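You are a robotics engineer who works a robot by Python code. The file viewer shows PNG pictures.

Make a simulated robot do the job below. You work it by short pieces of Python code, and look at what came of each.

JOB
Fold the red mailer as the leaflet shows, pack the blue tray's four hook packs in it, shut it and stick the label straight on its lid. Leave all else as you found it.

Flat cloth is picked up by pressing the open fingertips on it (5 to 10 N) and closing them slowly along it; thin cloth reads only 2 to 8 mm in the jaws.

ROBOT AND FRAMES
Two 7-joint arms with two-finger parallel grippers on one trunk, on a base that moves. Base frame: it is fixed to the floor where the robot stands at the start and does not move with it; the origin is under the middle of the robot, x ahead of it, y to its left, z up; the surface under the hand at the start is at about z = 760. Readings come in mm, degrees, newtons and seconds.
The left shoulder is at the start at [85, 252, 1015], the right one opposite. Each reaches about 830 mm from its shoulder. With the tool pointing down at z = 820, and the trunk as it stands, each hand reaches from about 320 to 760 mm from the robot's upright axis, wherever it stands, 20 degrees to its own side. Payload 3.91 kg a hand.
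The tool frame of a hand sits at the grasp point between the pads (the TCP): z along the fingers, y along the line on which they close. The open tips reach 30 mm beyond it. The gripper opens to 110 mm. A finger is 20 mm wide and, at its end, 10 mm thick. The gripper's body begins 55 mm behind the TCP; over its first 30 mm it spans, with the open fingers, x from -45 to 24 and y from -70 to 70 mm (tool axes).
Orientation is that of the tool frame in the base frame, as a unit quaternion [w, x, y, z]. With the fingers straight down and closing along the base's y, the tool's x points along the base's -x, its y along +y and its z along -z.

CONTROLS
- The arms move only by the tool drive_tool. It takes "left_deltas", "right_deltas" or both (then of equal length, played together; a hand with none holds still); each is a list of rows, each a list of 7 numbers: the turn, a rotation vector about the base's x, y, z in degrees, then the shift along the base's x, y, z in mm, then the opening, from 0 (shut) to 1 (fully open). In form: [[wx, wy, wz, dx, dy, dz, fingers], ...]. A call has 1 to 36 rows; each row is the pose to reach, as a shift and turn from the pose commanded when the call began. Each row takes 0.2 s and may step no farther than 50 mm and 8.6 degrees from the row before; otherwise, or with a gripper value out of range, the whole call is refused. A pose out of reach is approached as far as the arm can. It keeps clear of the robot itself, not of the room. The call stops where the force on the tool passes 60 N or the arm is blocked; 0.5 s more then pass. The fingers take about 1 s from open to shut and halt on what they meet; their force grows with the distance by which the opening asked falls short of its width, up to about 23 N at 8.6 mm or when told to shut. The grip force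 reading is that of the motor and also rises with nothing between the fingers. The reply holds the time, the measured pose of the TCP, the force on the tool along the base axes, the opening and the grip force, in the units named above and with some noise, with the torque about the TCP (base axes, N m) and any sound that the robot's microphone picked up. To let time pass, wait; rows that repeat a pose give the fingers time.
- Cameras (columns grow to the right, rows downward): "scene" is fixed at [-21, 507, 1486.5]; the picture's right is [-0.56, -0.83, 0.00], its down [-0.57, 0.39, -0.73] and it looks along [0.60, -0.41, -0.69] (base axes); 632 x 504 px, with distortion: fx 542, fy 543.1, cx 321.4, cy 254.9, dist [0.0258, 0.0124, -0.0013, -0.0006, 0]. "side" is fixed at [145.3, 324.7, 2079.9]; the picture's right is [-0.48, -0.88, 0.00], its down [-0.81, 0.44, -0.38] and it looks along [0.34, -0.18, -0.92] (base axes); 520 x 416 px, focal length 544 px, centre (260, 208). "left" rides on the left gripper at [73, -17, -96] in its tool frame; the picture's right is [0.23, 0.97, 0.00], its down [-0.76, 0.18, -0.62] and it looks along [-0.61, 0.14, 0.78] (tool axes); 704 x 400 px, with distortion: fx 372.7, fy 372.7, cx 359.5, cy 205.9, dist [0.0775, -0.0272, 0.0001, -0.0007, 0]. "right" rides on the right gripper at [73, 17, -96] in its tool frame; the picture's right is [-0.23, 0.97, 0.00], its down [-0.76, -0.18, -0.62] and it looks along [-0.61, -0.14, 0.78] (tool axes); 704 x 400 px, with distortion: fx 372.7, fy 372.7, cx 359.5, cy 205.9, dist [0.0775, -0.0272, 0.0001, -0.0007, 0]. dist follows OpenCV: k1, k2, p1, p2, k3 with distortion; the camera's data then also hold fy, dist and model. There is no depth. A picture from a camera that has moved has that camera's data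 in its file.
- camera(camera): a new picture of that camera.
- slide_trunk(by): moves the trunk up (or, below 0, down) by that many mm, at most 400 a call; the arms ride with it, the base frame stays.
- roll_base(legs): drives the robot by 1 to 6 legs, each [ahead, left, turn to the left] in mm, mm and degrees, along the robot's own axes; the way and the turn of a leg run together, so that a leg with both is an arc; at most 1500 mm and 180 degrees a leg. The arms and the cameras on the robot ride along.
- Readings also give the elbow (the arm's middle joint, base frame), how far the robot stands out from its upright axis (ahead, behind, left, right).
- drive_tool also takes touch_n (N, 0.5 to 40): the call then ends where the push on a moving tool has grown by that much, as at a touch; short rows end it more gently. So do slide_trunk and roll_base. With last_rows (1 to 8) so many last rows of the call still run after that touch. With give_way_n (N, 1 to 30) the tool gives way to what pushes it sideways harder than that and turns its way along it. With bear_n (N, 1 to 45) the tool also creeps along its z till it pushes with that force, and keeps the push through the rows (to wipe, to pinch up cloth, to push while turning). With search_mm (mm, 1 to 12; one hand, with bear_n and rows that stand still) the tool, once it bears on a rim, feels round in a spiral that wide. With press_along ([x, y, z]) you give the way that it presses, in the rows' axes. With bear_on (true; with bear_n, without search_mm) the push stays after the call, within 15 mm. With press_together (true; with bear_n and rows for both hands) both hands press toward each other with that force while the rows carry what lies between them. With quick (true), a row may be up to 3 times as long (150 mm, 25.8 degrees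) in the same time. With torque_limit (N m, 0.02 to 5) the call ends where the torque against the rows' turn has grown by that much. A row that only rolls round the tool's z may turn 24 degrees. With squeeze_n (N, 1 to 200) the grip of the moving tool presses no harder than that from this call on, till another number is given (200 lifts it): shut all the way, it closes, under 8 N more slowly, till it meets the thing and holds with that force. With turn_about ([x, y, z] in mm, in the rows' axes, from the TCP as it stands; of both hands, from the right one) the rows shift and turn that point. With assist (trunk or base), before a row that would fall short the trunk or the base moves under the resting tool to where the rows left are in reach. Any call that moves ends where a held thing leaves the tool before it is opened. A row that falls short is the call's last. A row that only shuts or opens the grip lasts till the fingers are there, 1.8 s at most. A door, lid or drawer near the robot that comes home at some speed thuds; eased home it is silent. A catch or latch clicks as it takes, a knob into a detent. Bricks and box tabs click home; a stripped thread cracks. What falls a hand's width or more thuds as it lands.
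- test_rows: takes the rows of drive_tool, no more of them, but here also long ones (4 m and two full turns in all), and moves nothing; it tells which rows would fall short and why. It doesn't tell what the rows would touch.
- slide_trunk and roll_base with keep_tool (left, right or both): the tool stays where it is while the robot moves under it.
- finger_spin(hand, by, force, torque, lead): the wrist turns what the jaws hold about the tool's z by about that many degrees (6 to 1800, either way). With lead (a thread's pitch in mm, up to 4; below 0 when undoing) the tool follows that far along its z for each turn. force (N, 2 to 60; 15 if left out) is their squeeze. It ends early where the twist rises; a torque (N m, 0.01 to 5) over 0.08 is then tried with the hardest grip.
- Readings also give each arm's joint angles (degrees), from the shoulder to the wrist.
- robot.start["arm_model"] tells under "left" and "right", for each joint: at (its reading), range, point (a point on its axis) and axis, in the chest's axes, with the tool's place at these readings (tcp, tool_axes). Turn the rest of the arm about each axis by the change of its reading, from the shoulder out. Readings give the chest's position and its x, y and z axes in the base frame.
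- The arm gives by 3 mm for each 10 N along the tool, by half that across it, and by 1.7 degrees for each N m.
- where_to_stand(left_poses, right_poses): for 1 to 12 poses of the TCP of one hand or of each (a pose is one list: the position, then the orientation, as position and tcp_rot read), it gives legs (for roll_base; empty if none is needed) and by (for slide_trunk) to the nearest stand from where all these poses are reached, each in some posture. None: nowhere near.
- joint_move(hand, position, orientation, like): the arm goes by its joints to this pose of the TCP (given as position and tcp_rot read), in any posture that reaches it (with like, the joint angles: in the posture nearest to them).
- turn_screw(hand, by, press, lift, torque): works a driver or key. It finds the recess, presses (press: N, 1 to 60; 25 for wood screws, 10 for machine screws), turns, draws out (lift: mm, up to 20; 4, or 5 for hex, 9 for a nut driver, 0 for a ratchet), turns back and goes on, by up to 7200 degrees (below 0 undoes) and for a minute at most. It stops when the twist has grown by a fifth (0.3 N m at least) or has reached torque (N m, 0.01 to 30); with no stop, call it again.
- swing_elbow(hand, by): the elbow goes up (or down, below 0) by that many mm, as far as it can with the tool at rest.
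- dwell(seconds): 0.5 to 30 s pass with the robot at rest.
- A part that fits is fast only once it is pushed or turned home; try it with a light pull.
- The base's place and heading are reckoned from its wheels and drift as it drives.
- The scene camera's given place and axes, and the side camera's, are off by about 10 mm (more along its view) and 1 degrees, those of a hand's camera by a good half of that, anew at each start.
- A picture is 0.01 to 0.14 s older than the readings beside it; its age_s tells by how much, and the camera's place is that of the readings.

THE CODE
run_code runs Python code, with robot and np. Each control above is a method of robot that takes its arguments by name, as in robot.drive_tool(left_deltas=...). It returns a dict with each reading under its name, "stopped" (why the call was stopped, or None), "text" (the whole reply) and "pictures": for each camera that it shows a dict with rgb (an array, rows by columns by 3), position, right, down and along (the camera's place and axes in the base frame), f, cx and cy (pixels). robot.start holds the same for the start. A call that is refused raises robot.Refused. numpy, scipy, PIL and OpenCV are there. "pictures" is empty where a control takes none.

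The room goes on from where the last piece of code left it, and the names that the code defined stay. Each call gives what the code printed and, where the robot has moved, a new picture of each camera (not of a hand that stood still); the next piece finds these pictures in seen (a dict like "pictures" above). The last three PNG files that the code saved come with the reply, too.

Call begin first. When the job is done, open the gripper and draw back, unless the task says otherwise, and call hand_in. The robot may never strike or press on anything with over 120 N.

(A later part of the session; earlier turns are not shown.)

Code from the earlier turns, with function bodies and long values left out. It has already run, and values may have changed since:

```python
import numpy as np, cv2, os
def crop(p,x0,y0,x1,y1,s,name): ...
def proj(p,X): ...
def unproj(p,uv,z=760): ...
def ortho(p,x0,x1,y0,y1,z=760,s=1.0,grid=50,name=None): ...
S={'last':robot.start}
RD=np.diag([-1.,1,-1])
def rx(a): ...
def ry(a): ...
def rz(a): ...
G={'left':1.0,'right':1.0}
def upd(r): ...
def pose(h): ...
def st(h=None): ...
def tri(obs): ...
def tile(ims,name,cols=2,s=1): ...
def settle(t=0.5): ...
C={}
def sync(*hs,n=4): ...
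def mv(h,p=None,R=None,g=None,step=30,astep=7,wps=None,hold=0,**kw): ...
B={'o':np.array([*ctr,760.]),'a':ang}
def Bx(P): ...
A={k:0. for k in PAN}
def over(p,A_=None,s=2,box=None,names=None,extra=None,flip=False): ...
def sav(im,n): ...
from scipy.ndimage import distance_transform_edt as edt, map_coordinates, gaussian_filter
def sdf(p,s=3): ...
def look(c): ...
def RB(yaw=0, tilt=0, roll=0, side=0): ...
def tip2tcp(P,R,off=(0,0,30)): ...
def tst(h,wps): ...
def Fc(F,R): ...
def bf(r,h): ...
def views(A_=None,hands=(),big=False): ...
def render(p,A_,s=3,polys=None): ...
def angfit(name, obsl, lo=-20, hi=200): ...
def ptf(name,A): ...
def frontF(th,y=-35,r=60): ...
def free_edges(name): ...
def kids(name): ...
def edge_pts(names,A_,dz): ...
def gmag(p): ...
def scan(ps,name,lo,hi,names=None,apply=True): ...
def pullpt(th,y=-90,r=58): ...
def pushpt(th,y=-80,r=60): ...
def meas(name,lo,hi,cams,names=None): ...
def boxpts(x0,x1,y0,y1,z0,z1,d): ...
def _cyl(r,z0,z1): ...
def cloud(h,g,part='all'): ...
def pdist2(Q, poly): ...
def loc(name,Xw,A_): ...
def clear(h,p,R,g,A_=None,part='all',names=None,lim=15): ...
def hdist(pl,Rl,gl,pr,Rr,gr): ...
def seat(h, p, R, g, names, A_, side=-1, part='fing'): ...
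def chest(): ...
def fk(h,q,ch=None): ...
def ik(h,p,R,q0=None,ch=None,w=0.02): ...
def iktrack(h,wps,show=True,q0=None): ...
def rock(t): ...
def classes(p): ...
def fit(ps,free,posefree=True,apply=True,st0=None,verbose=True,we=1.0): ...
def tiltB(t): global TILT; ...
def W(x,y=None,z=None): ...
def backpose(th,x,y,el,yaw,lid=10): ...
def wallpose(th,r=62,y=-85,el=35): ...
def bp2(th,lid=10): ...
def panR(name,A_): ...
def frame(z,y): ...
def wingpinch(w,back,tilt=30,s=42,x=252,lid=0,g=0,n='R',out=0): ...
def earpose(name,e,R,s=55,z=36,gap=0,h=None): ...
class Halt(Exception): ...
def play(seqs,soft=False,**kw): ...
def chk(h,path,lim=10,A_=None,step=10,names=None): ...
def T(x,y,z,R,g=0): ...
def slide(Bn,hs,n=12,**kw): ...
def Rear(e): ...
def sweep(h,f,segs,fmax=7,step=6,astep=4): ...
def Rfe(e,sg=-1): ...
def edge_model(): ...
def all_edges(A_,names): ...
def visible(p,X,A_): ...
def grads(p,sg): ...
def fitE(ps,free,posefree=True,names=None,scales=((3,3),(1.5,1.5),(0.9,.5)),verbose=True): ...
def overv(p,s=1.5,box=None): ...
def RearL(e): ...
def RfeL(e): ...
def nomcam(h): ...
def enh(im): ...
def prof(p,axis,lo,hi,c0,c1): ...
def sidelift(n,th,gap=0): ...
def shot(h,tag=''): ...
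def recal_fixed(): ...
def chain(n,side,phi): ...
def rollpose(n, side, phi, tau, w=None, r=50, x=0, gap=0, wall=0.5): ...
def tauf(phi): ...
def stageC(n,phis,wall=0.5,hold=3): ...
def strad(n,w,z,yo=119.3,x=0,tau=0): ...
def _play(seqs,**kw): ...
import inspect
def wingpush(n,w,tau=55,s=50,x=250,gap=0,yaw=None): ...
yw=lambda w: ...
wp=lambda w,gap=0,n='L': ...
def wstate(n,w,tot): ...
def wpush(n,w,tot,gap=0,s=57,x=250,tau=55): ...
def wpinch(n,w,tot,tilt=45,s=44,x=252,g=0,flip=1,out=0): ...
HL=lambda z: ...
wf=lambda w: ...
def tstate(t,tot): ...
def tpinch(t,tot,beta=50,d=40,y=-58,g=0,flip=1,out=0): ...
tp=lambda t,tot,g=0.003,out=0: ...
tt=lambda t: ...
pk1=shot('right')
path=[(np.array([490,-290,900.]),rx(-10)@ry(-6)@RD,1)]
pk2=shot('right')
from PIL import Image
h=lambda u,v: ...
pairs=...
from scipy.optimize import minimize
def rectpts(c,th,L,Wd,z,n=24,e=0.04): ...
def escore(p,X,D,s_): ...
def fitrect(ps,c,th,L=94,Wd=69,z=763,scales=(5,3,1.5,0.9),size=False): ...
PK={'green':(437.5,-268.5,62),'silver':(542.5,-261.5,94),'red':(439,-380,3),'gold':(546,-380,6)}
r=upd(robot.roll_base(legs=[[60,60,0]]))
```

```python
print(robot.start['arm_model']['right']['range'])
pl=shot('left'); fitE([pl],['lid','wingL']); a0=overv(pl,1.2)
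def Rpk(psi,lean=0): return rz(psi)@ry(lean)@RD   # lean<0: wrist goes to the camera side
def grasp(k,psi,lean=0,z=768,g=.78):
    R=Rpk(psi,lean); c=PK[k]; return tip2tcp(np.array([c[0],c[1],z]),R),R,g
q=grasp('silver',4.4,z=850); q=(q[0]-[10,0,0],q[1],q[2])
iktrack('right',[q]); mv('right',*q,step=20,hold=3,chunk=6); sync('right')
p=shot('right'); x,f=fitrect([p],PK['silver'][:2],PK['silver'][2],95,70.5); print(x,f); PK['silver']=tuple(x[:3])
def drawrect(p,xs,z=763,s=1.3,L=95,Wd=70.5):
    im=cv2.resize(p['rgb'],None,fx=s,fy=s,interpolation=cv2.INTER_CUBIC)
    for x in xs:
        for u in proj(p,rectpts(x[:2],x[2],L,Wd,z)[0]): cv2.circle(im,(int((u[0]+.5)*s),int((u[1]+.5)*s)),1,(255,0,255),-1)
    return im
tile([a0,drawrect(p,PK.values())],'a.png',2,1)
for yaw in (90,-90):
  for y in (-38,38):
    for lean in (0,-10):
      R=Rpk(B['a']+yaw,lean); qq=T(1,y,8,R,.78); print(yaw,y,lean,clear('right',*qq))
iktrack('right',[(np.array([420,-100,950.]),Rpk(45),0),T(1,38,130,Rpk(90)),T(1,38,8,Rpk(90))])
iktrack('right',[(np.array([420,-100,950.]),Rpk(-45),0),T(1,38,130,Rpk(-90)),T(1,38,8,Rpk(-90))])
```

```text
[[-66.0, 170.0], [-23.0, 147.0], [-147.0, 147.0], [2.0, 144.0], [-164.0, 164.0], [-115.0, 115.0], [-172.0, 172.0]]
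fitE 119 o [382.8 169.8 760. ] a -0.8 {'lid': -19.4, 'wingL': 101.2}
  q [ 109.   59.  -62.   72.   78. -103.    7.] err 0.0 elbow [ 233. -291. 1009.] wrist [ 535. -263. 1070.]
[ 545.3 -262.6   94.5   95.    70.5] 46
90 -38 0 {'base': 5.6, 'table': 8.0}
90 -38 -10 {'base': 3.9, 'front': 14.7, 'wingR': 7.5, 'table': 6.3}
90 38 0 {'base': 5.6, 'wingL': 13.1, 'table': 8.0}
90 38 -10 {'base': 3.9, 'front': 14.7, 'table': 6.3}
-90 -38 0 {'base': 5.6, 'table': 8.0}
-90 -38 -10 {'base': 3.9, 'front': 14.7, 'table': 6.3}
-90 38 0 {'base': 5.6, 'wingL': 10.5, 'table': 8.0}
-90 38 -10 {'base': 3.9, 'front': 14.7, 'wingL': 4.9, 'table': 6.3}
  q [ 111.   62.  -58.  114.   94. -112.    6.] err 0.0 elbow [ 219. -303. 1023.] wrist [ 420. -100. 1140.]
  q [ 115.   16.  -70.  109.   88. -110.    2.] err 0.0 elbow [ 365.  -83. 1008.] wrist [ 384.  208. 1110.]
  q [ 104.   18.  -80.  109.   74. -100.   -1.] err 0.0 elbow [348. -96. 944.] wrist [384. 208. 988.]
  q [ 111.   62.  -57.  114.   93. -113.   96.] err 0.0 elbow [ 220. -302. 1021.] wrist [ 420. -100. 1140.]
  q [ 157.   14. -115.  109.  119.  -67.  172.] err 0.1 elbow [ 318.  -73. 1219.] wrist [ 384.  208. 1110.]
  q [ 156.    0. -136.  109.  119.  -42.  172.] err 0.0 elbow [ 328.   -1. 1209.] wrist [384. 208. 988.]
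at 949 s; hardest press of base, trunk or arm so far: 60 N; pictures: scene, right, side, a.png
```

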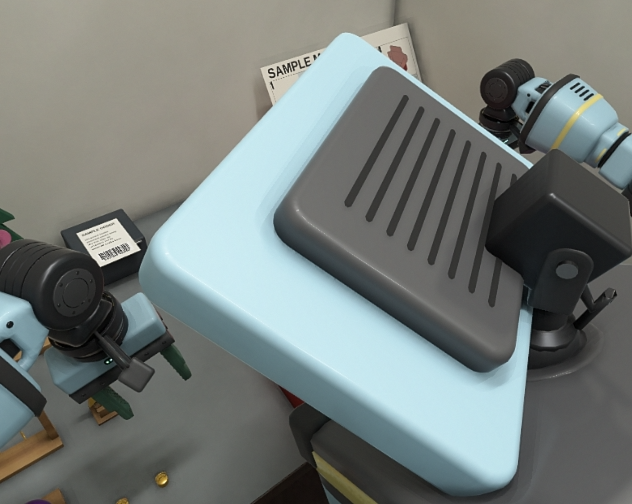

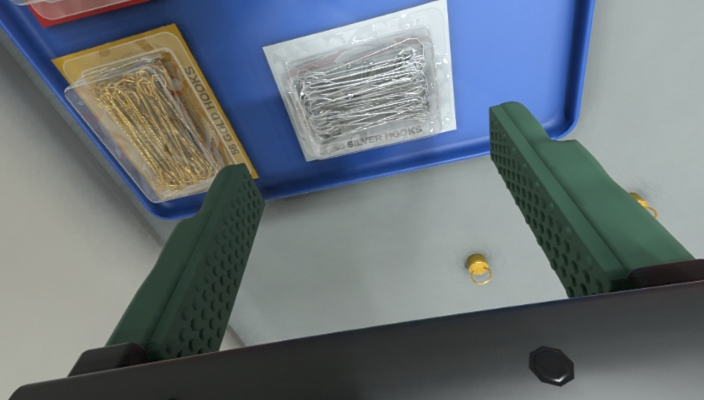

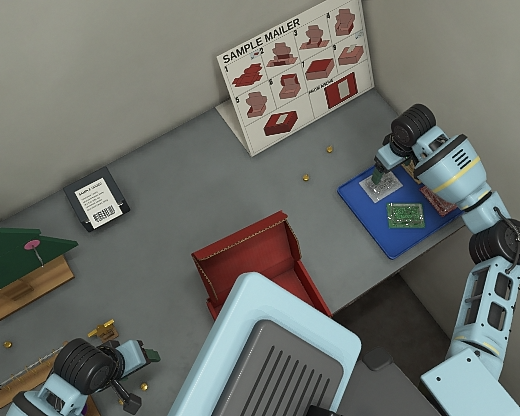

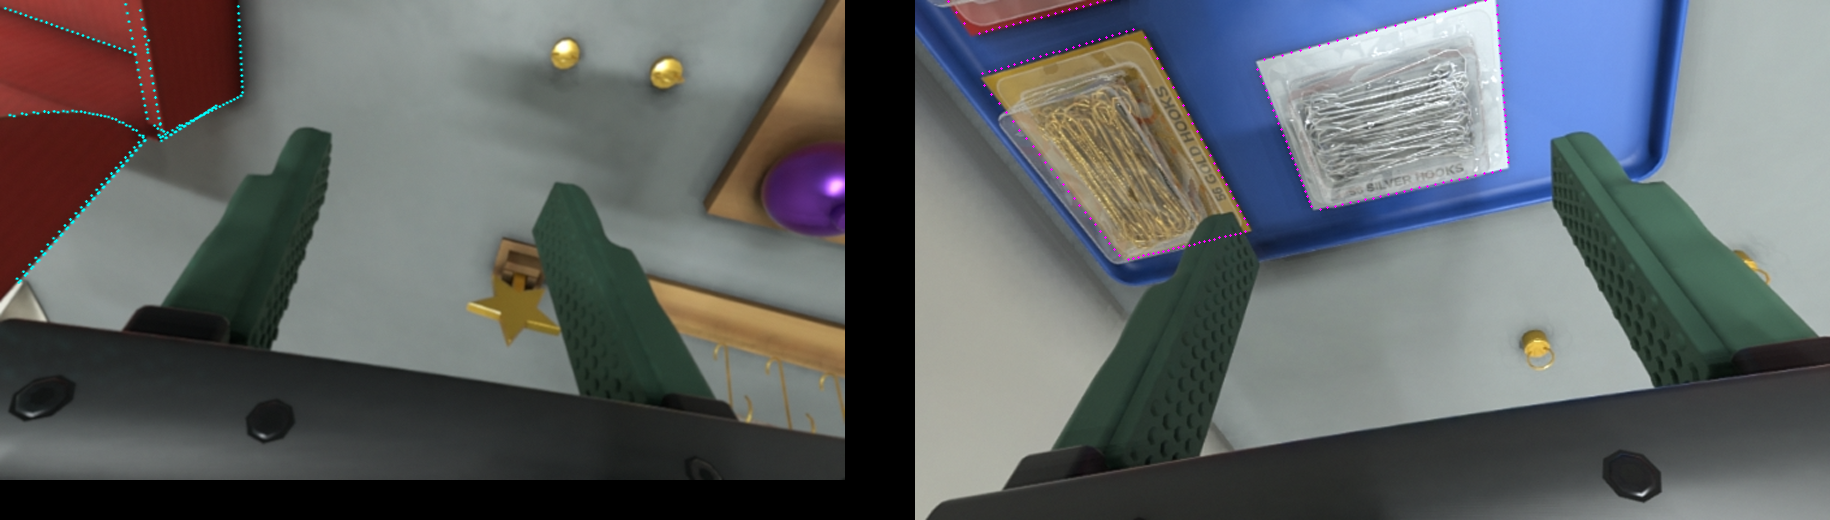

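```python
def pick(k,psi,lean=0,z=769,g=.78,off=(0,0)):
    q=grasp(k,psi,lean,z,g); p=q[0]+[off[0],off[1],0]; R=q[1]
    mv('right',p+[0,0,35],R,g,step=20,hold=2,chunk=6); sync('right')
    r=mv('right',p,R,g,step=5,hold=2,touch_n=4); print('down',r['stopped'],np.round(r['right_position']-p,1),r['right_force'])
    if r['stopped']: raise Halt('touch')
    r=mv('right',p,R,0.5,hold=6,squeeze_n=12); print('grip',r['right_width'],r['right_finger_force'],r['right_force'])
    r=mv('right',p+[0,0,50],R,0.5,step=10,hold=2); print('lift',r['right_width'],r['right_finger_force'],r['right_force'])
pick('silver',4.5,off=(-3,0))
```

```text
down None [-1.5  0.2  0.7] [-0.3, 1.1, 0.0]
grip 73.2 10.9 [-0.2, -0.3, -0.3]
lift 73.2 10.4 [-0.7, 0.9, 0.3]
at 958 s; hardest press of base, trunk or arm so far: 60 N; pictures: scene, right, side
```

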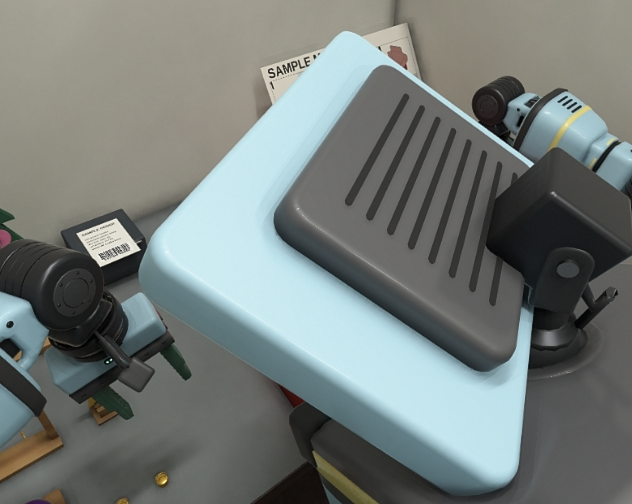

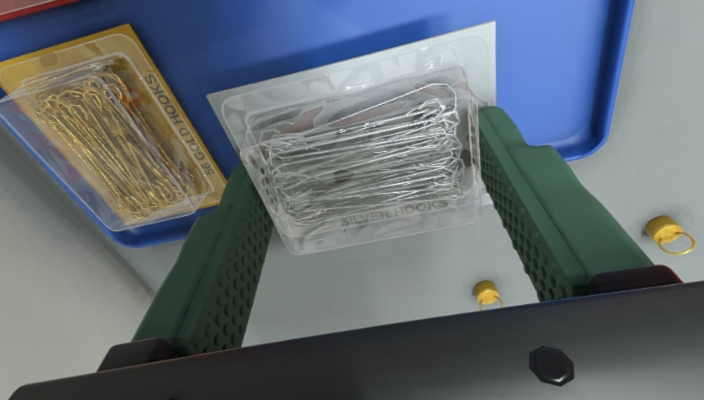

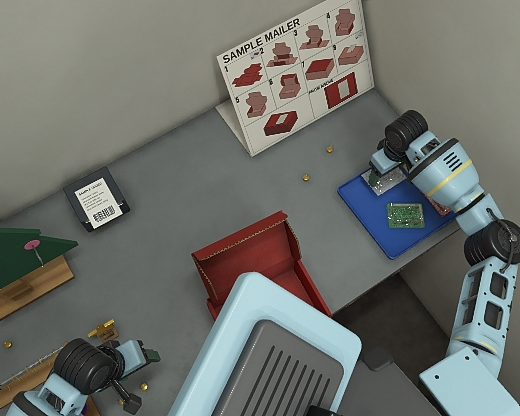

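```python
def carry(y,lean=0,yaw=90):
    g=G['right']; R=Rpk(B['a']+yaw,lean); p,R0=C['right']
    path=[(np.array([p[0]-15,p[1]+25,905.]),R0,g),T(-5,-260,120,Rpk(B['a']+yaw-25,lean),g),T(-28,-170,120,R,g),T(-28,y*.5,120,R,g),T(-10,y,105,R,g)]
    chk('right',path,lim=15); iktrack('right',path); return path
path=carry(37)
mv('right',wps=path,step=30,hold=3,chunk=8); sync('right'); st('right')
pr=shot('right'); pl=shot('left'); fitE([pr,pl],['back','lid']); tile([overv(pr,1.4)],'a.png',1,1)
```

```text
clear {'wingL': (11.1, 60)}
  q [ 110.   59.  -61.   78.   79. -106.   12.] err 0.0 elbow [ 234. -291. 1015.] wrist [ 527. -238. 1095.]
  q [ 105.   68.  -59.  126.   93. -106.   -8.] err 0.0 elbow [ 186. -320. 1015.] wrist [ 374.  -90. 1100.]
  q [ 108.   54.  -61.  131.   94. -108.  -13.] err 0.0 elbow [ 253. -275. 1002.] wrist [ 352.    0. 1100.]
  q [ 114.   20.  -70.  118.   89. -109.    8.] err 0.0 elbow [ 360. -104. 1001.] wrist [ 355.  189. 1100.]
  q [ 113.   17.  -72.  112.   86. -107.    5.] err 0.0 elbow [363. -88. 996.] wrist [ 373.  207. 1085.]
right p [372.9 209.2 897.3] z [ 0. -0. -1.] y [-1.    0.02 -0.  ] F [0.0, -0.7, -0.4] T [0.01, 0.02, 0.0] w 73.2 gf 10.4 J [124.3, 18.3, -82.9, 111.9, 93.3, -96.7, 5.2] el [363.3, -95.3, 1050.3]
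t 967.2 stopped None
fitE 159 o [381.2 170.8 760. ] a -1.5 {'back': 84.8, 'lid': -19.9}
at 967 s; hardest press of base, trunk or arm so far: 60 N; pictures: scene, right, side, a.png
```

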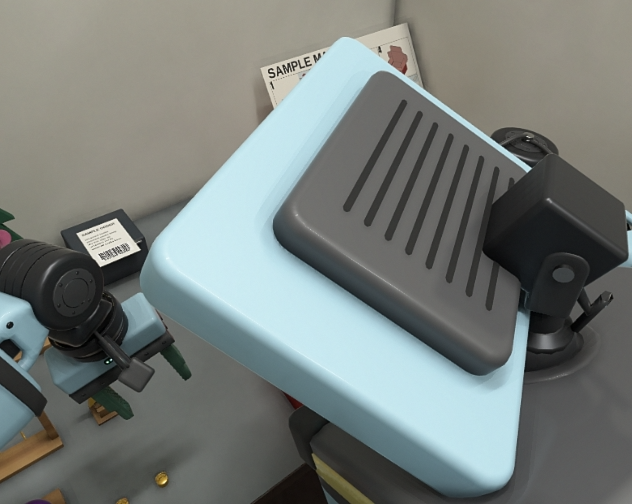

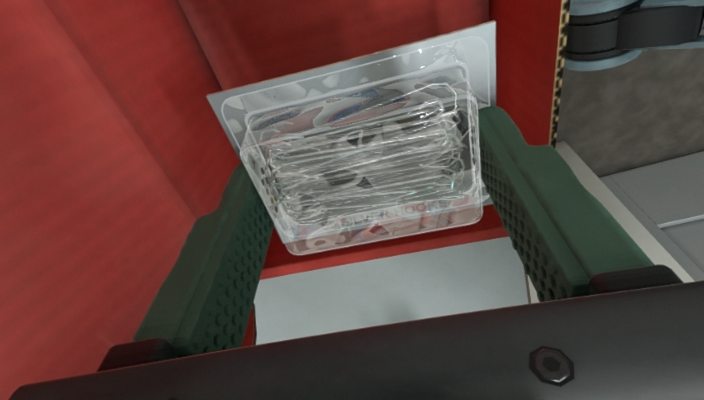

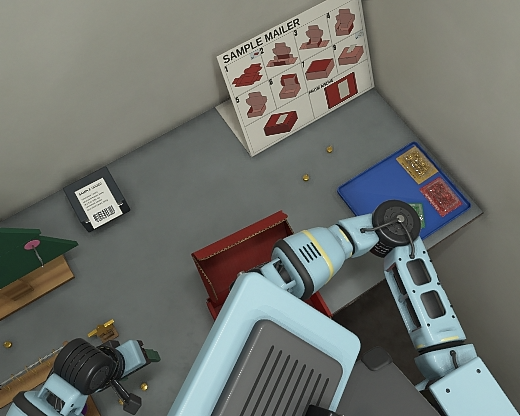

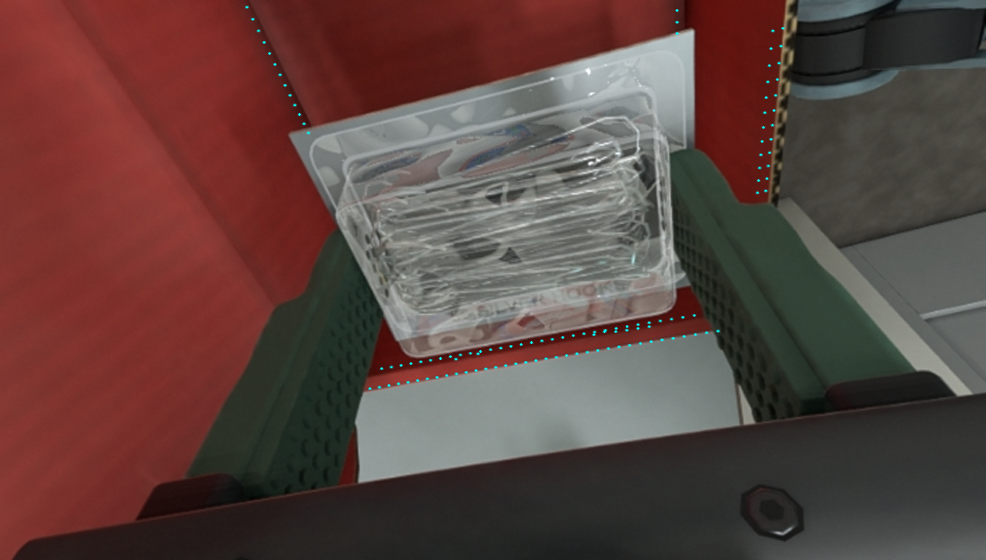

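```python
B.update(o=np.array([382.,170.,760.]),a=-1.0); A['front']=85.5
def place(y,z0,x=1,lean=0,yaw=90):
    g=G['right']; R=Rpk(B['a']+yaw,lean)
    mv('right',wps=[T(x,y,70,R,g),T(x,y,z0+9,R,g)],step=15,hold=2); sync('right')
    r=mv('right',*T(x,y,z0-4,R,g),step=1.5,touch_n=2.5); p,_=pose('right'); print('touch',r['stopped'],Bx(p+R[:,2]*30).round(1),bf(r,'right'))
    sync('right'); p=C['right'][0]+[0,0,0.3]
    r=mv('right',p,R,.78,hold=4); print('open',r['right_width'],bf(r,'right'),r.get('heard'))
    r=mv('right',wps=[(p+[0,0,30],R,.78),T(x-3,y,85,R,.78),T(-22,y*.5-10,115,R,.78)],step=15,hold=2); print(bf(r,'right'),r.get('heard')); sync('right')
place(37,9.4)
```

```text
STOP stopped in row 7 (right hand): the force on the tool changed by as much as was asked; the commanded pose now lies on the row's line, as far along as the tool got
EXTRA {'stopped in row 7 (right hand)': "the force on the tool changed by as much as was asked; the commanded pose now lies on the row's line, as far along as the tool got"}
touch stopped in row 7 (right hand): the force on the tool changed by as much as was asked; the commanded pose now lies on the row's line, as far along as the tool got [ 1.3 36.4  7.8] [ 0.3  0.1 -0.1]
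open 85.1 [-0.3 -0.3 -1. ] None
[ 0.1 -0.1 -0.4] None
at 981 s; hardest press of base, trunk or arm so far: 60 N; pictures: scene, right, side
```

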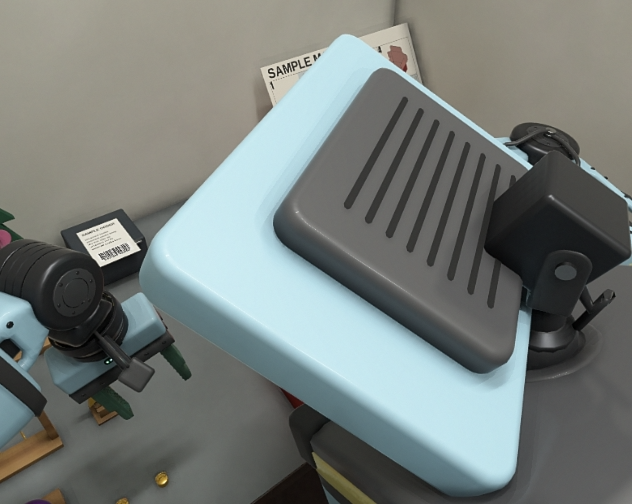

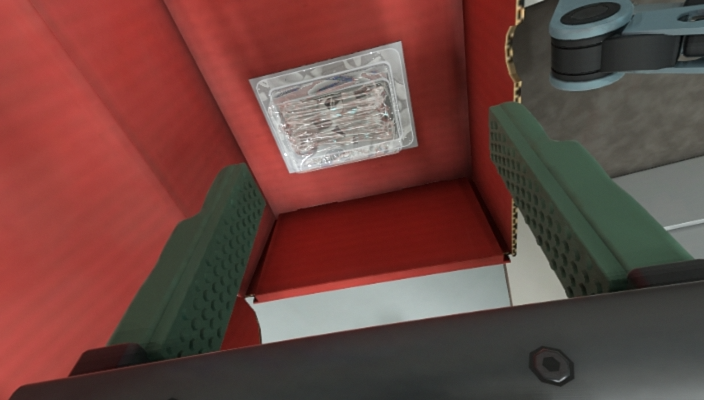

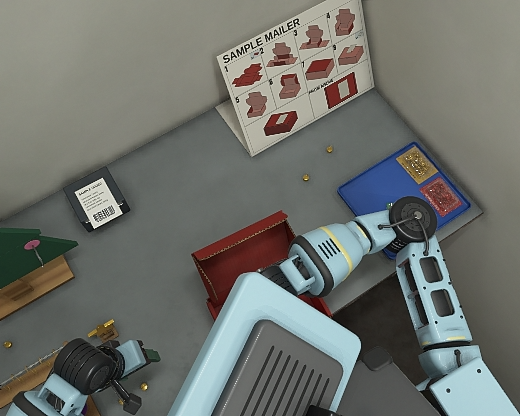

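```python
def goback(k,psi,lean=0,via=None):
    g=.78; R=C['right'][1]; q=grasp(k,psi,lean,z=860); q=(q[0]+q[1][:,0]*10,q[1],g)
    path=[T(-28,-170,120,R,g),(np.array([420,-130,915.]),Rpk(via if via is not None else (psi+90)/2),g)]
    chk('right',path,lim=15); iktrack('right',path+[q])
    mv('right',wps=path,step=35,chunk=8); sync('right'); mv('right',*q,step=25,hold=3,chunk=5); sync('right')
    p=shot('right'); x,f=fitrect([p],PK[k][:2],PK[k][2],95,70.5,scales=(2,1.3,.9)); print(PK[k],x,f); PK[k]=tuple(x[:3])
    tile([drawrect(p,[PK[k]])],'a.png',1,1); print(S['last']['right_elbow'],S['last']['robot x, y, heading'][1]-S['last']['stands out'][3])
PK['green']=(439.5,-270,61.4)
goback('green',-28.6)
```

```text
clear {}
  q [122.  57. -77. 132.  97. -99. -14.] err 0.0 elbow [ 245. -286. 1047.] wrist [ 350.   -0. 1100.]
  q [ 123.   69.  -78.  114.   94. -100.   14.] err 0.0 elbow [ 186. -323. 1048.] wrist [ 420. -130. 1105.]
  q [120.  79. -80.  99.  90. -97.  49.] err 0.0 elbow [ 134. -343. 1044.] wrist [ 431. -265. 1080.]
(439.5, -270, 61.4) [ 439.8 -268.2   61.5   95.    70.5] 26
[131.8, -343.7, 1039.7] -406.8
at 992 s; hardest press of base, trunk or arm so far: 60 N; pictures: scene, right, side, a.png
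```

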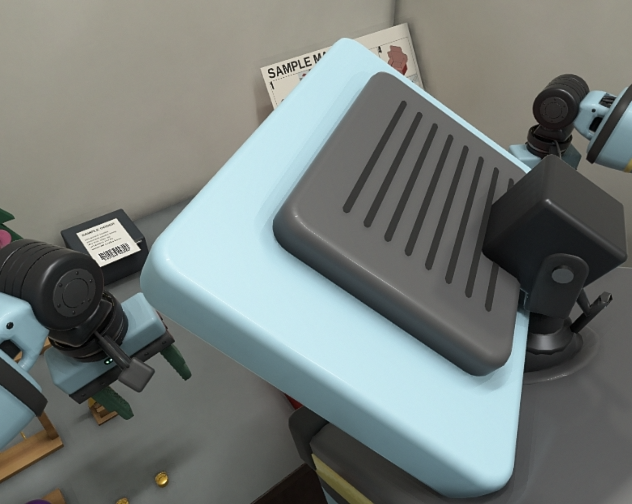

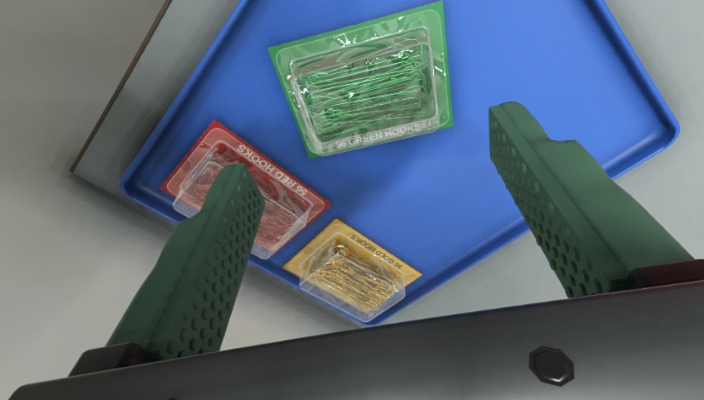

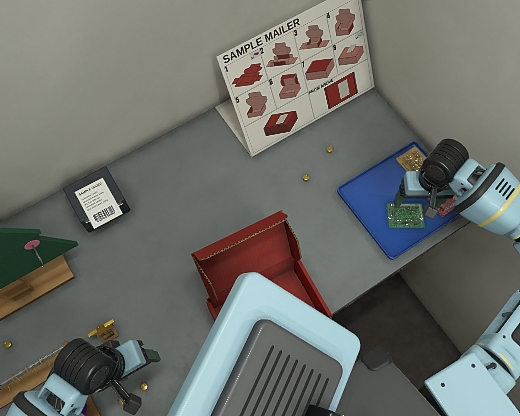

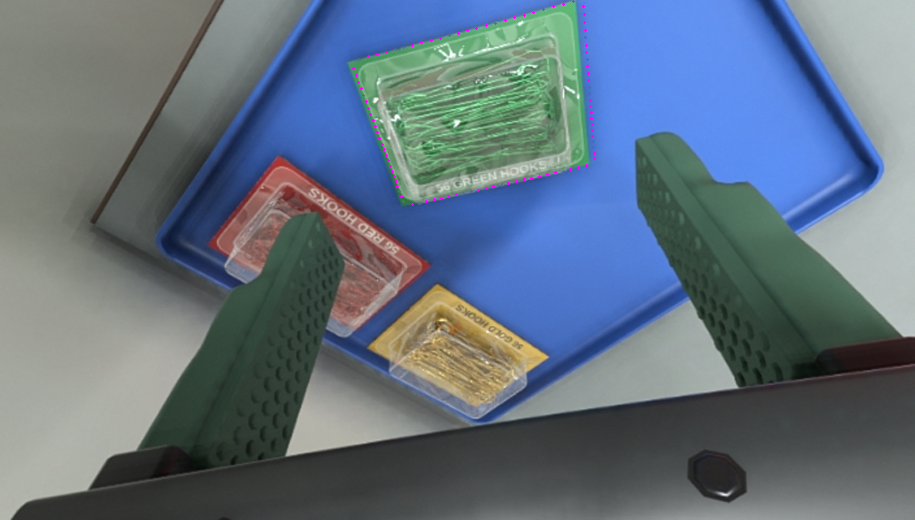

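```python
p=shot('right'); cs=np.array([unproj(p,uv,763)[0] for uv in ((267.5,47),(442.5,0),(453.5,127),(309,158.5))]); print(cs.round(1)); c=cs.mean(0)
d=(cs[1]-cs[0]+cs[2]-cs[3]); th=np.degrees(np.arctan2(d[1],d[0])); print(c,th); PK['green']=(c[0],c[1],th)
psi=th-90
pick('green',psi,off=(-3*np.cos(np.radians(psi)),-3*np.sin(np.radians(psi))))
```

```text
[[ 385.6 -294.   763. ]
 [ 430.2 -212.   763. ]
 [ 492.7 -245.5  763. ]
 [ 447.4 -328.   763. ]]
[ 438.97 -269.91  763.  ] 61.33819027644624
down None [-0.5  1.6 -1. ] [1.1, -0.8, -0.9]
grip 73.4 10.8 [0.1, 1.0, -0.3]
lift 73.4 10.8 [0.6, -0.1, 0.1]
at 1001 s; hardest press of base, trunk or arm so far: 60 N; pictures: scene, right, side
```

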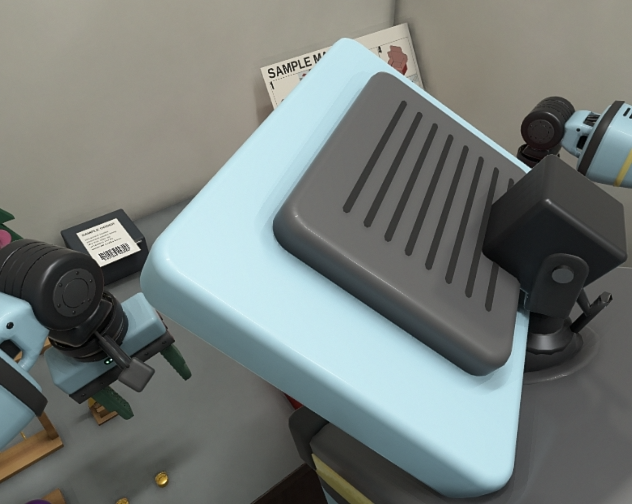

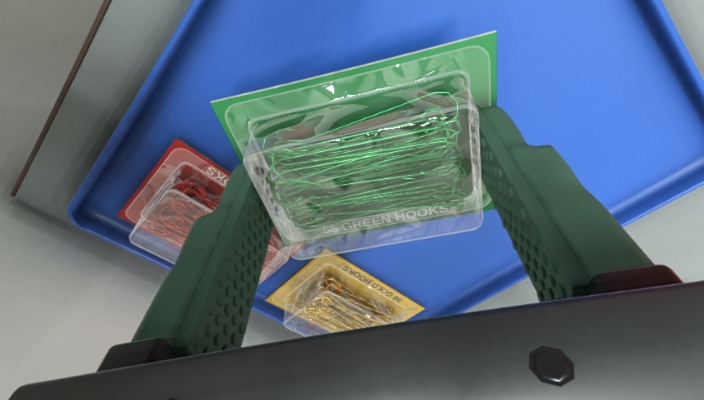

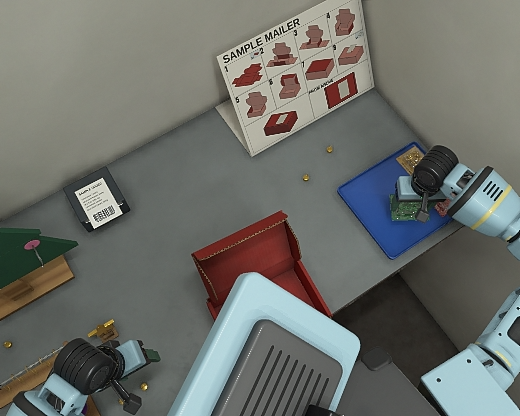

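```python
path=carry(-40)
print(clear('right',*T(1,-40,8,Rpk(89),.78)))
mv('right',wps=path[:2],step=30,chunk=8); sync('right'); mv('right',wps=path[2:],step=30,hold=2,chunk=8); sync('right')
place(-40,7.5)
```

```text
clear {}
  q [ 116.   79.  -72.  103.   91. -101.   53.] err 0.0 elbow [ 134. -342. 1037.] wrist [ 421. -243. 1095.]
  q [ 117.   70.  -71.  126.   96. -102.   -8.] err 0.0 elbow [ 182. -323. 1033.] wrist [ 372.  -90. 1100.]
  q [ 118.   57.  -71.  131.   97. -103.  -13.] err 0.0 elbow [ 248. -282. 1030.] wrist [ 351.    1. 1100.]
  q [ 121.   28.  -76.  122.   95. -102.    5.] err 0.0 elbow [ 347. -151. 1033.] wrist [ 354.  150. 1100.]
  q [ 119.   32.  -77.  121.   92. -101.    0.] err 0.0 elbow [ 337. -171. 1025.] wrist [ 371.  130. 1085.]
{'base': 5.6, 'table': 8.0}
STOP stopped in row 9 (right hand): the force on the tool changed by as much as was asked; the commanded pose now lies on the row's line, as far along as the tool got
EXTRA {'stopped in row 9 (right hand)': "the force on the tool changed by as much as was asked; the commanded pose now lies on the row's line, as far along as the tool got"}
touch stopped in row 9 (right hand): the force on the tool changed by as much as was asked; the commanded pose now lies on the row's line, as far along as the tool got [  2.6 -42.    8.9] [ 1.1 -0.1  0. ]
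open 85.1 [ 0.9 -1.2 -0.5] None
[-0.1 -0.1 -0.8] None
at 1027 s; hardest press of base, trunk or arm so far: 60 N; pictures: scene, right, side
```

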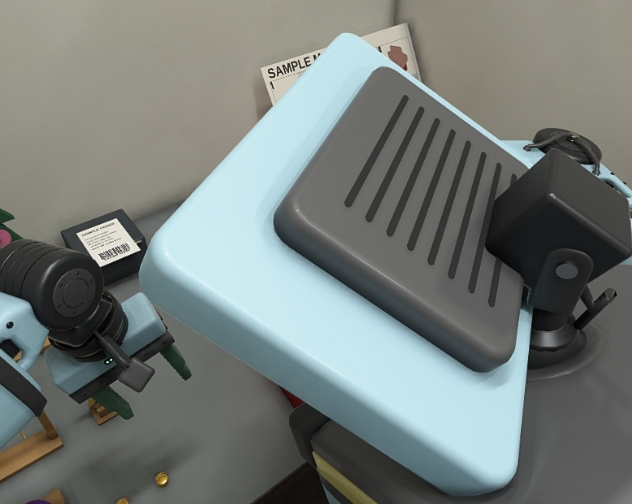

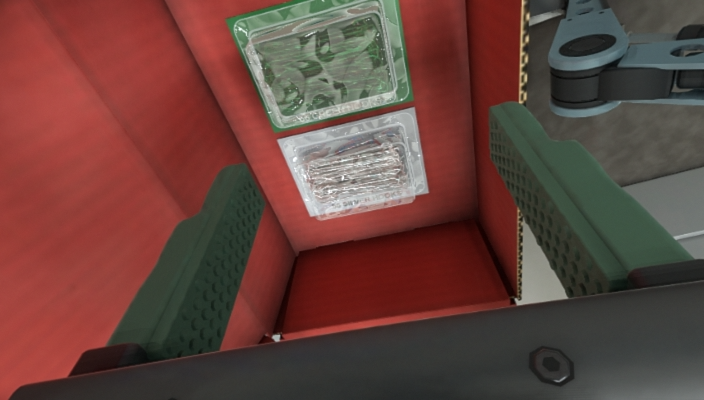

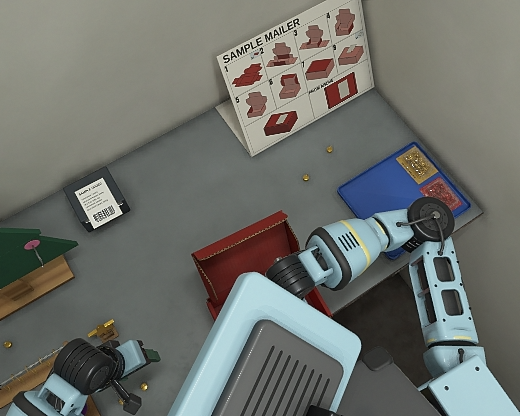

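```python
for y in (37,-40): print(clear('right',*T(1,y,30,Rpk(89,-8),.78)))
def goback2(k,lean=-8):
    g=.78; psi=PK[k][2]-90; R=C['right'][1]; q=grasp(k,psi,lean,z=850); q=(q[0]+[0,22,0],q[1],g)
    p1=[T(-28,-170,120,R,g),(np.array([430,-120,915.]),Rpk(0),g)]; p2=[(np.array([450,-230,905.]),Rpk(psi,lean),g),q]
    chk('right',p1+p2,lim=15); iktrack('right',p1+p2)
    mv('right',wps=p1,step=35,chunk=8); sync('right'); mv('right',wps=p2[:1],step=30,chunk=6); sync('right'); mv('right',*q,step=20,hold=3,chunk=3); sync('right')
    p=shot('right'); x,f=fitrect([p],PK[k][:2],PK[k][2],94,69.5,scales=(2,1.3,.9)); print(PK[k],x,f); PK[k]=tuple(x[:3])
    tile([drawrect(p,[PK[k]],L=94,Wd=69.5)],'a.png',1,1); print(S['last']['right_elbow'],S['last']['robot x, y, heading'][1]-S['last']['stands out'][3])
goback2('red')
```

```text
{}
{}
clear {}
  q [ 120.   57.  -74.  132.   97. -101.  -13.] err 0.0 elbow [ 248. -283. 1039.] wrist [ 350.    1. 1100.]
  q [ 120.   67.  -76.  112.   93. -101.   46.] err 0.0 elbow [ 199. -316. 1043.] wrist [ 430. -120. 1105.]
  q [ 120.   72.  -77.  102.   83. -103.  114.] err 0.0 elbow [ 171. -330. 1043.] wrist [ 448. -204. 1093.]
  q [117.  79. -79.  88.  81. -96.  93.] err 0.0 elbow [ 131. -344. 1041.] wrist [ 438. -329. 1068.]
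(np.float64(440.2), np.float64(-381.1), np.float64(4.3)) [ 437.8 -383.4    4.2   94.    69.5] 43
[131.8, -343.5, 1035.2] -408.8
at 1044 s; hardest press of base, trunk or arm so far: 60 N; pictures: scene, right, side, a.png
```

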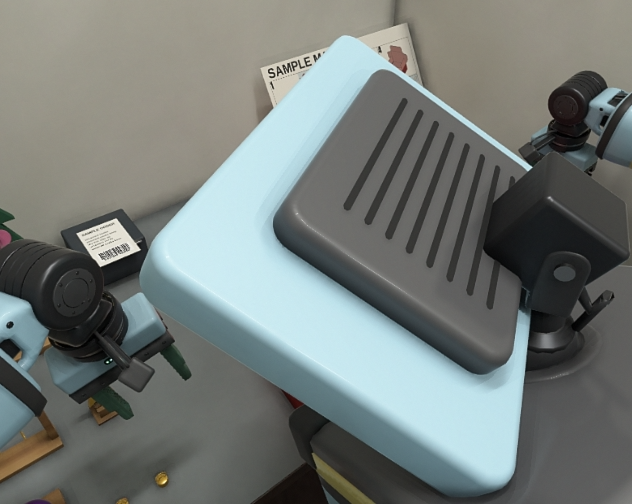

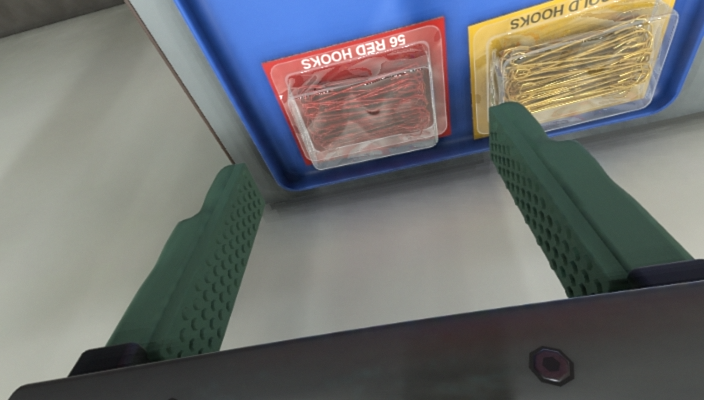

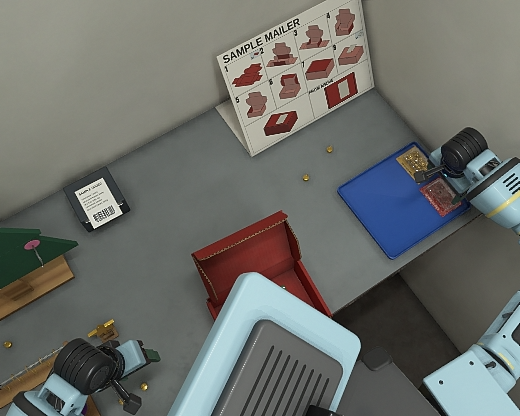

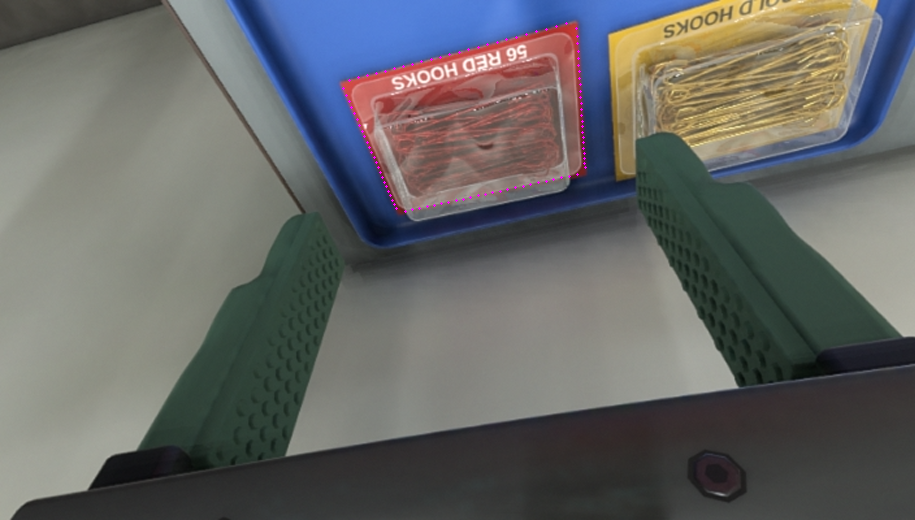

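```python
p=shot('right'); print([unproj(p,uv,z)[0].round(0) for uv,z in (((222,100),775),((243,110),763),((400,187),760),((600,137),760))])
PK['red']=(438.5,-382.5,4.2)
pick('red',4.2-90,lean=-8,z=770,off=(0,-2)); print(S['last']['robot x, y, heading'][1]-S['last']['stands out'][3])
```

```text
[array([ 365., -363.,  775.]), array([ 369., -377.,  763.]), array([ 453., -458.,  760.]), array([ 583., -440.,  760.])]
down None [ 1.1 -1.  -0.6] [0.0, 0.1, -0.3]
grip 73.2 11.1 [-0.7, -0.2, -0.5]
lift 73.2 11.2 [0.8, -0.2, -0.2]
-425.8
at 1053 s; hardest press of base, trunk or arm so far: 60 N; pictures: scene, right, side
```

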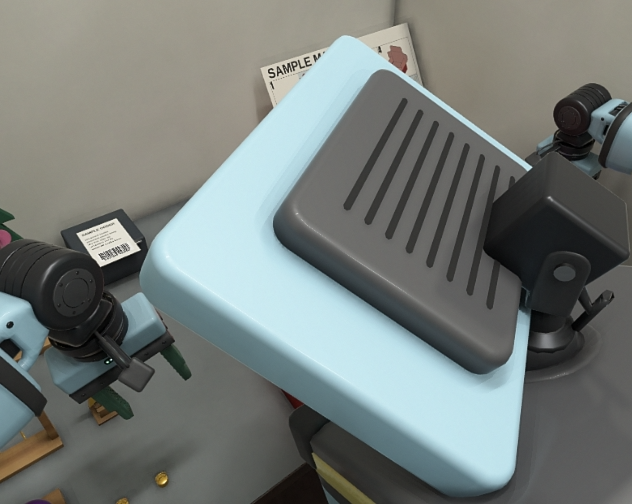

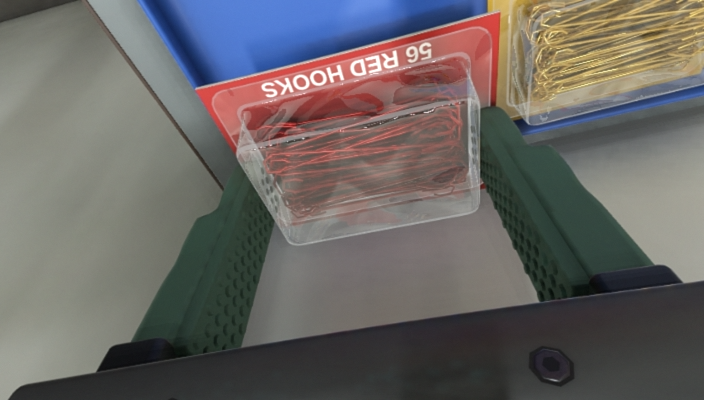

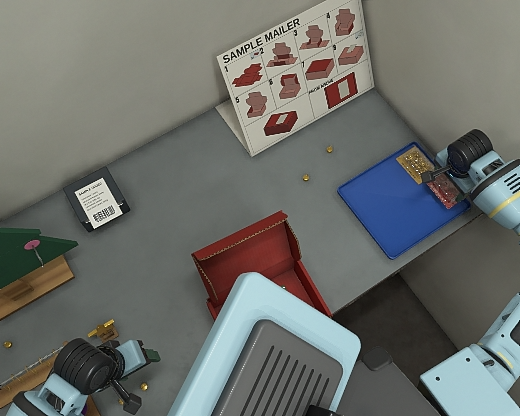

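```python
def carry2(y,lean=-8):
    g=G['right']; p,R0=C['right']; R=Rpk(B['a']+90,lean)
    p1=[(np.array([p[0]-10,-300,900.]),R0,g),(np.array([440,-180,910.]),Rpk(-30,lean),g)]
    p2=[T(-5,-240,120,Rpk(60,lean),g),T(-28,-160,120,R,g)]; p3=[T(-28,y*.5,120,R,g),T(-10,y,105,R,g)]
    chk('right',p1+p2+p3,lim=15); iktrack('right',p1+p2+p3)
    for pp in (p1,p2,p3): mv('right',wps=pp,step=30,chunk=6,hold=1); sync('right')
def place2(y,x=1,lean=-8,z1=48,z2=24):
    g=G['right']; R=Rpk(B['a']+90,lean)
    mv('right',wps=[T(x,y,75,R,g),T(x,y,z1,R,g)],step=15,hold=2); sync('right')
    r=mv('right',*T(x,y,z2,R,g),step=1.5,touch_n=2.5); p,_=pose('right'); print('touch',bool(r['stopped']),Bx(p+R[:,2]*30).round(1),bf(r,'right'))
    if not r['stopped']: raise Halt('no touch')
    sync('right'); p=C['right'][0]+[0,0,0.3]
    r=mv('right',p,R,.78,hold=4); print('open',r['right_width'],bf(r,'right'),r.get('heard'))
    r=mv('right',wps=[(p+[0,0,30],R,.78),T(x-3,y,90,R,.78),T(-22,y*.5-10,115,R,.78)],step=15,hold=2); print(bf(r,'right'),r.get('heard')); sync('right')
carry2(36); place2(36)
```

```text
clear {}
  q [ 113.   79.  -70.   98.   82. -102.  103.] err 0.0 elbow [ 130. -343. 1035.] wrist [ 426. -274. 1088.]
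  q [114.  73. -69. 112.  85. -99.  67.] err 0.0 elbow [ 164. -331. 1033.] wrist [ 417. -167. 1098.]
  q [113.  73. -67. 129.  96. -94.  -3.] err 0.0 elbow [ 167. -330. 1030.] wrist [ 357.  -96. 1098.]
  q [114.  60. -68. 132.  98. -96. -16.] err 0.0 elbow [ 231. -294. 1022.] wrist [ 351.  -20. 1098.]
  q [119.  26. -75. 121.  93. -96.   6.] err 0.0 elbow [ 350. -142. 1024.] wrist [ 354.  158. 1098.]
  q [118.  23. -76. 116.  90. -94.   3.] err 0.0 elbow [ 355. -125. 1017.] wrist [ 372.  176. 1083.]
STOP stopped in row 12 (right hand): the force on the tool changed by as much as was asked; the commanded pose now lies on the row's line, as far along as the tool got
EXTRA {'stopped in row 12 (right hand)': "the force on the tool changed by as much as was asked; the commanded pose now lies on the row's line, as far along as the tool got"}
touch True [ 0.2 34.4 33.1] [-1.   0.1  0.1]
open 85.3 [-0.6 -0.6 -0.5] None
[-1.1  0.4 -0.1] None
at 1084 s; hardest press of base, trunk or arm so far: 60 N; pictures: scene, right, side
```

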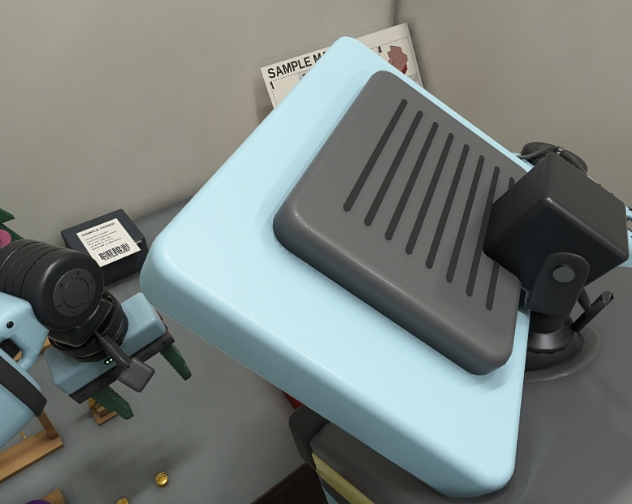

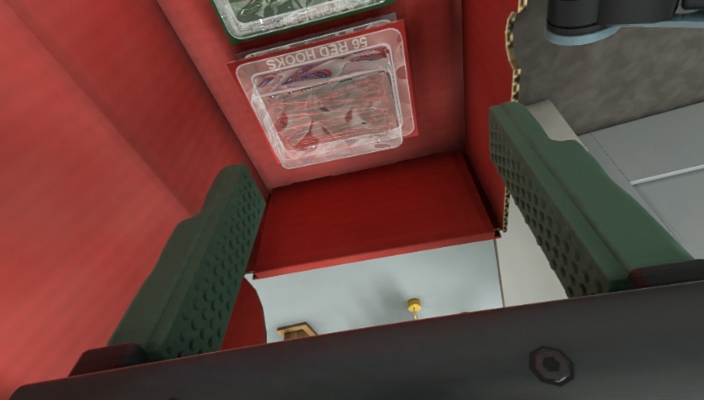

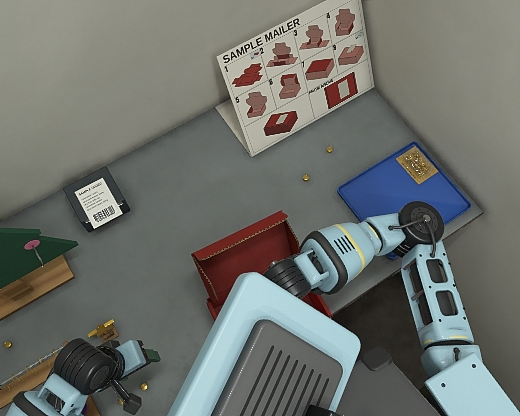

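```python
PK['gold']=(545.5,-382,6.3)
goback2('gold',lean=-10)
```

```text
clear {}
  q [114.  62. -67. 132.  99. -96. -18.] err 0.0 elbow [ 223. -301. 1021.] wrist [ 350.  -30. 1098.]
  q [ 117.   66.  -70.  112.   93. -104.   46.] err 0.0 elbow [ 201. -314. 1031.] wrist [ 430. -120. 1105.]
  q [ 116.   72.  -72.  103.   81. -105.  113.] err 0.0 elbow [ 173. -328. 1032.] wrist [ 446. -197. 1092.]
  q [118.  59. -75.  59.  72. -96.  82.] err 0.0 elbow [ 236. -291. 1030.] wrist [ 541. -322. 1067.]
(545.5, -382, 6.3) [ 545.6 -382.9    6.4   94.    69.5] 42
[236.8, -292.3, 1027.4] -396.8
at 1103 s; hardest press of base, trunk or arm so far: 60 N; pictures: scene, right, side, a.png
```

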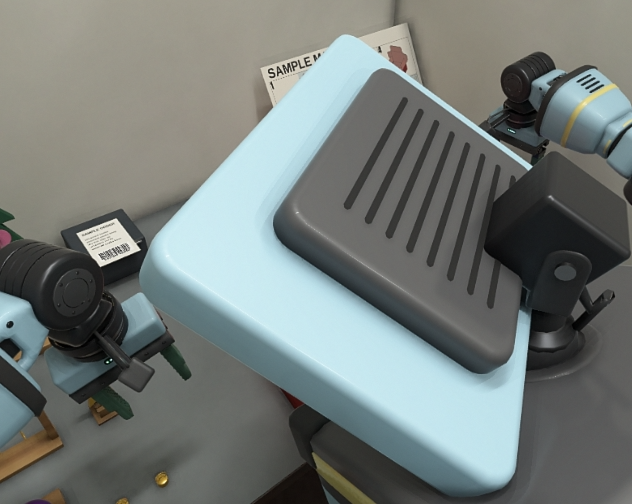

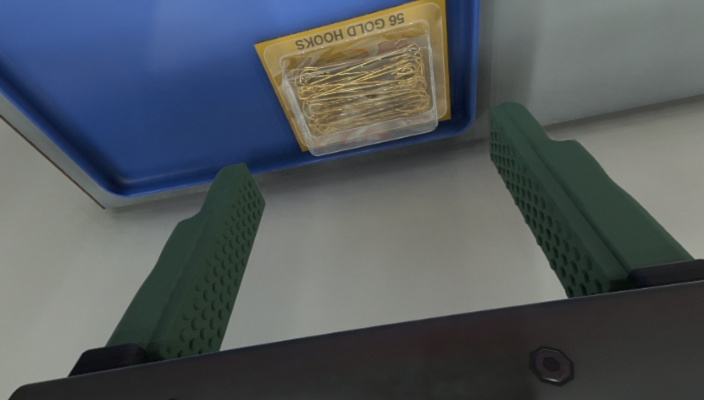

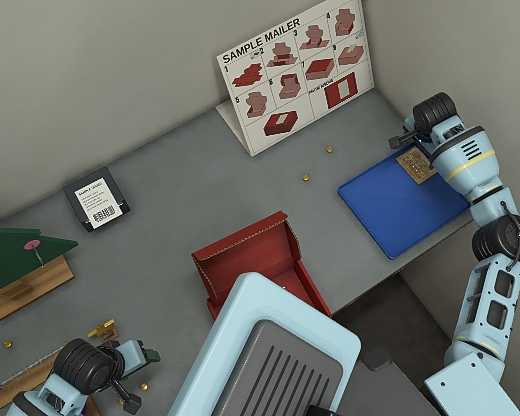

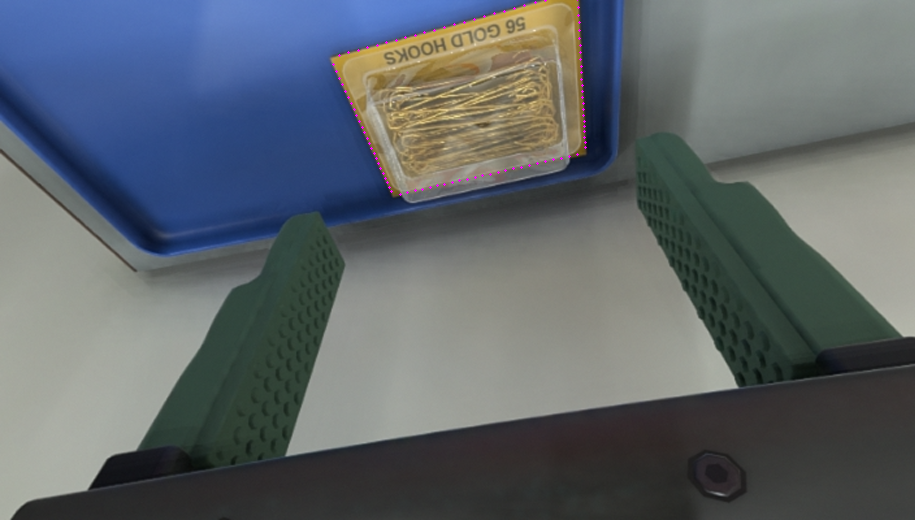

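```python
PK['gold']=(545.8,-382.3,6.4)
pick('gold',6.4-90,lean=-10,z=770.5,off=(0,-2)); print(S['last']['robot x, y, heading'][1]-S['last']['stands out'][3])
print(clear('right',*T(1,-41,32,Rpk(89,-10),.78)))
```

```text
down None [2.9 2.5 0.8] [-0.3, 0.4, -0.4]
grip 73.4 10.7 [-0.8, 0.3, -0.7]
lift 73.4 11.1 [0.6, 0.0, 0.2]
-415.8
{}
at 1112 s; hardest press of base, trunk or arm so far: 60 N; pictures: scene, right, side
```

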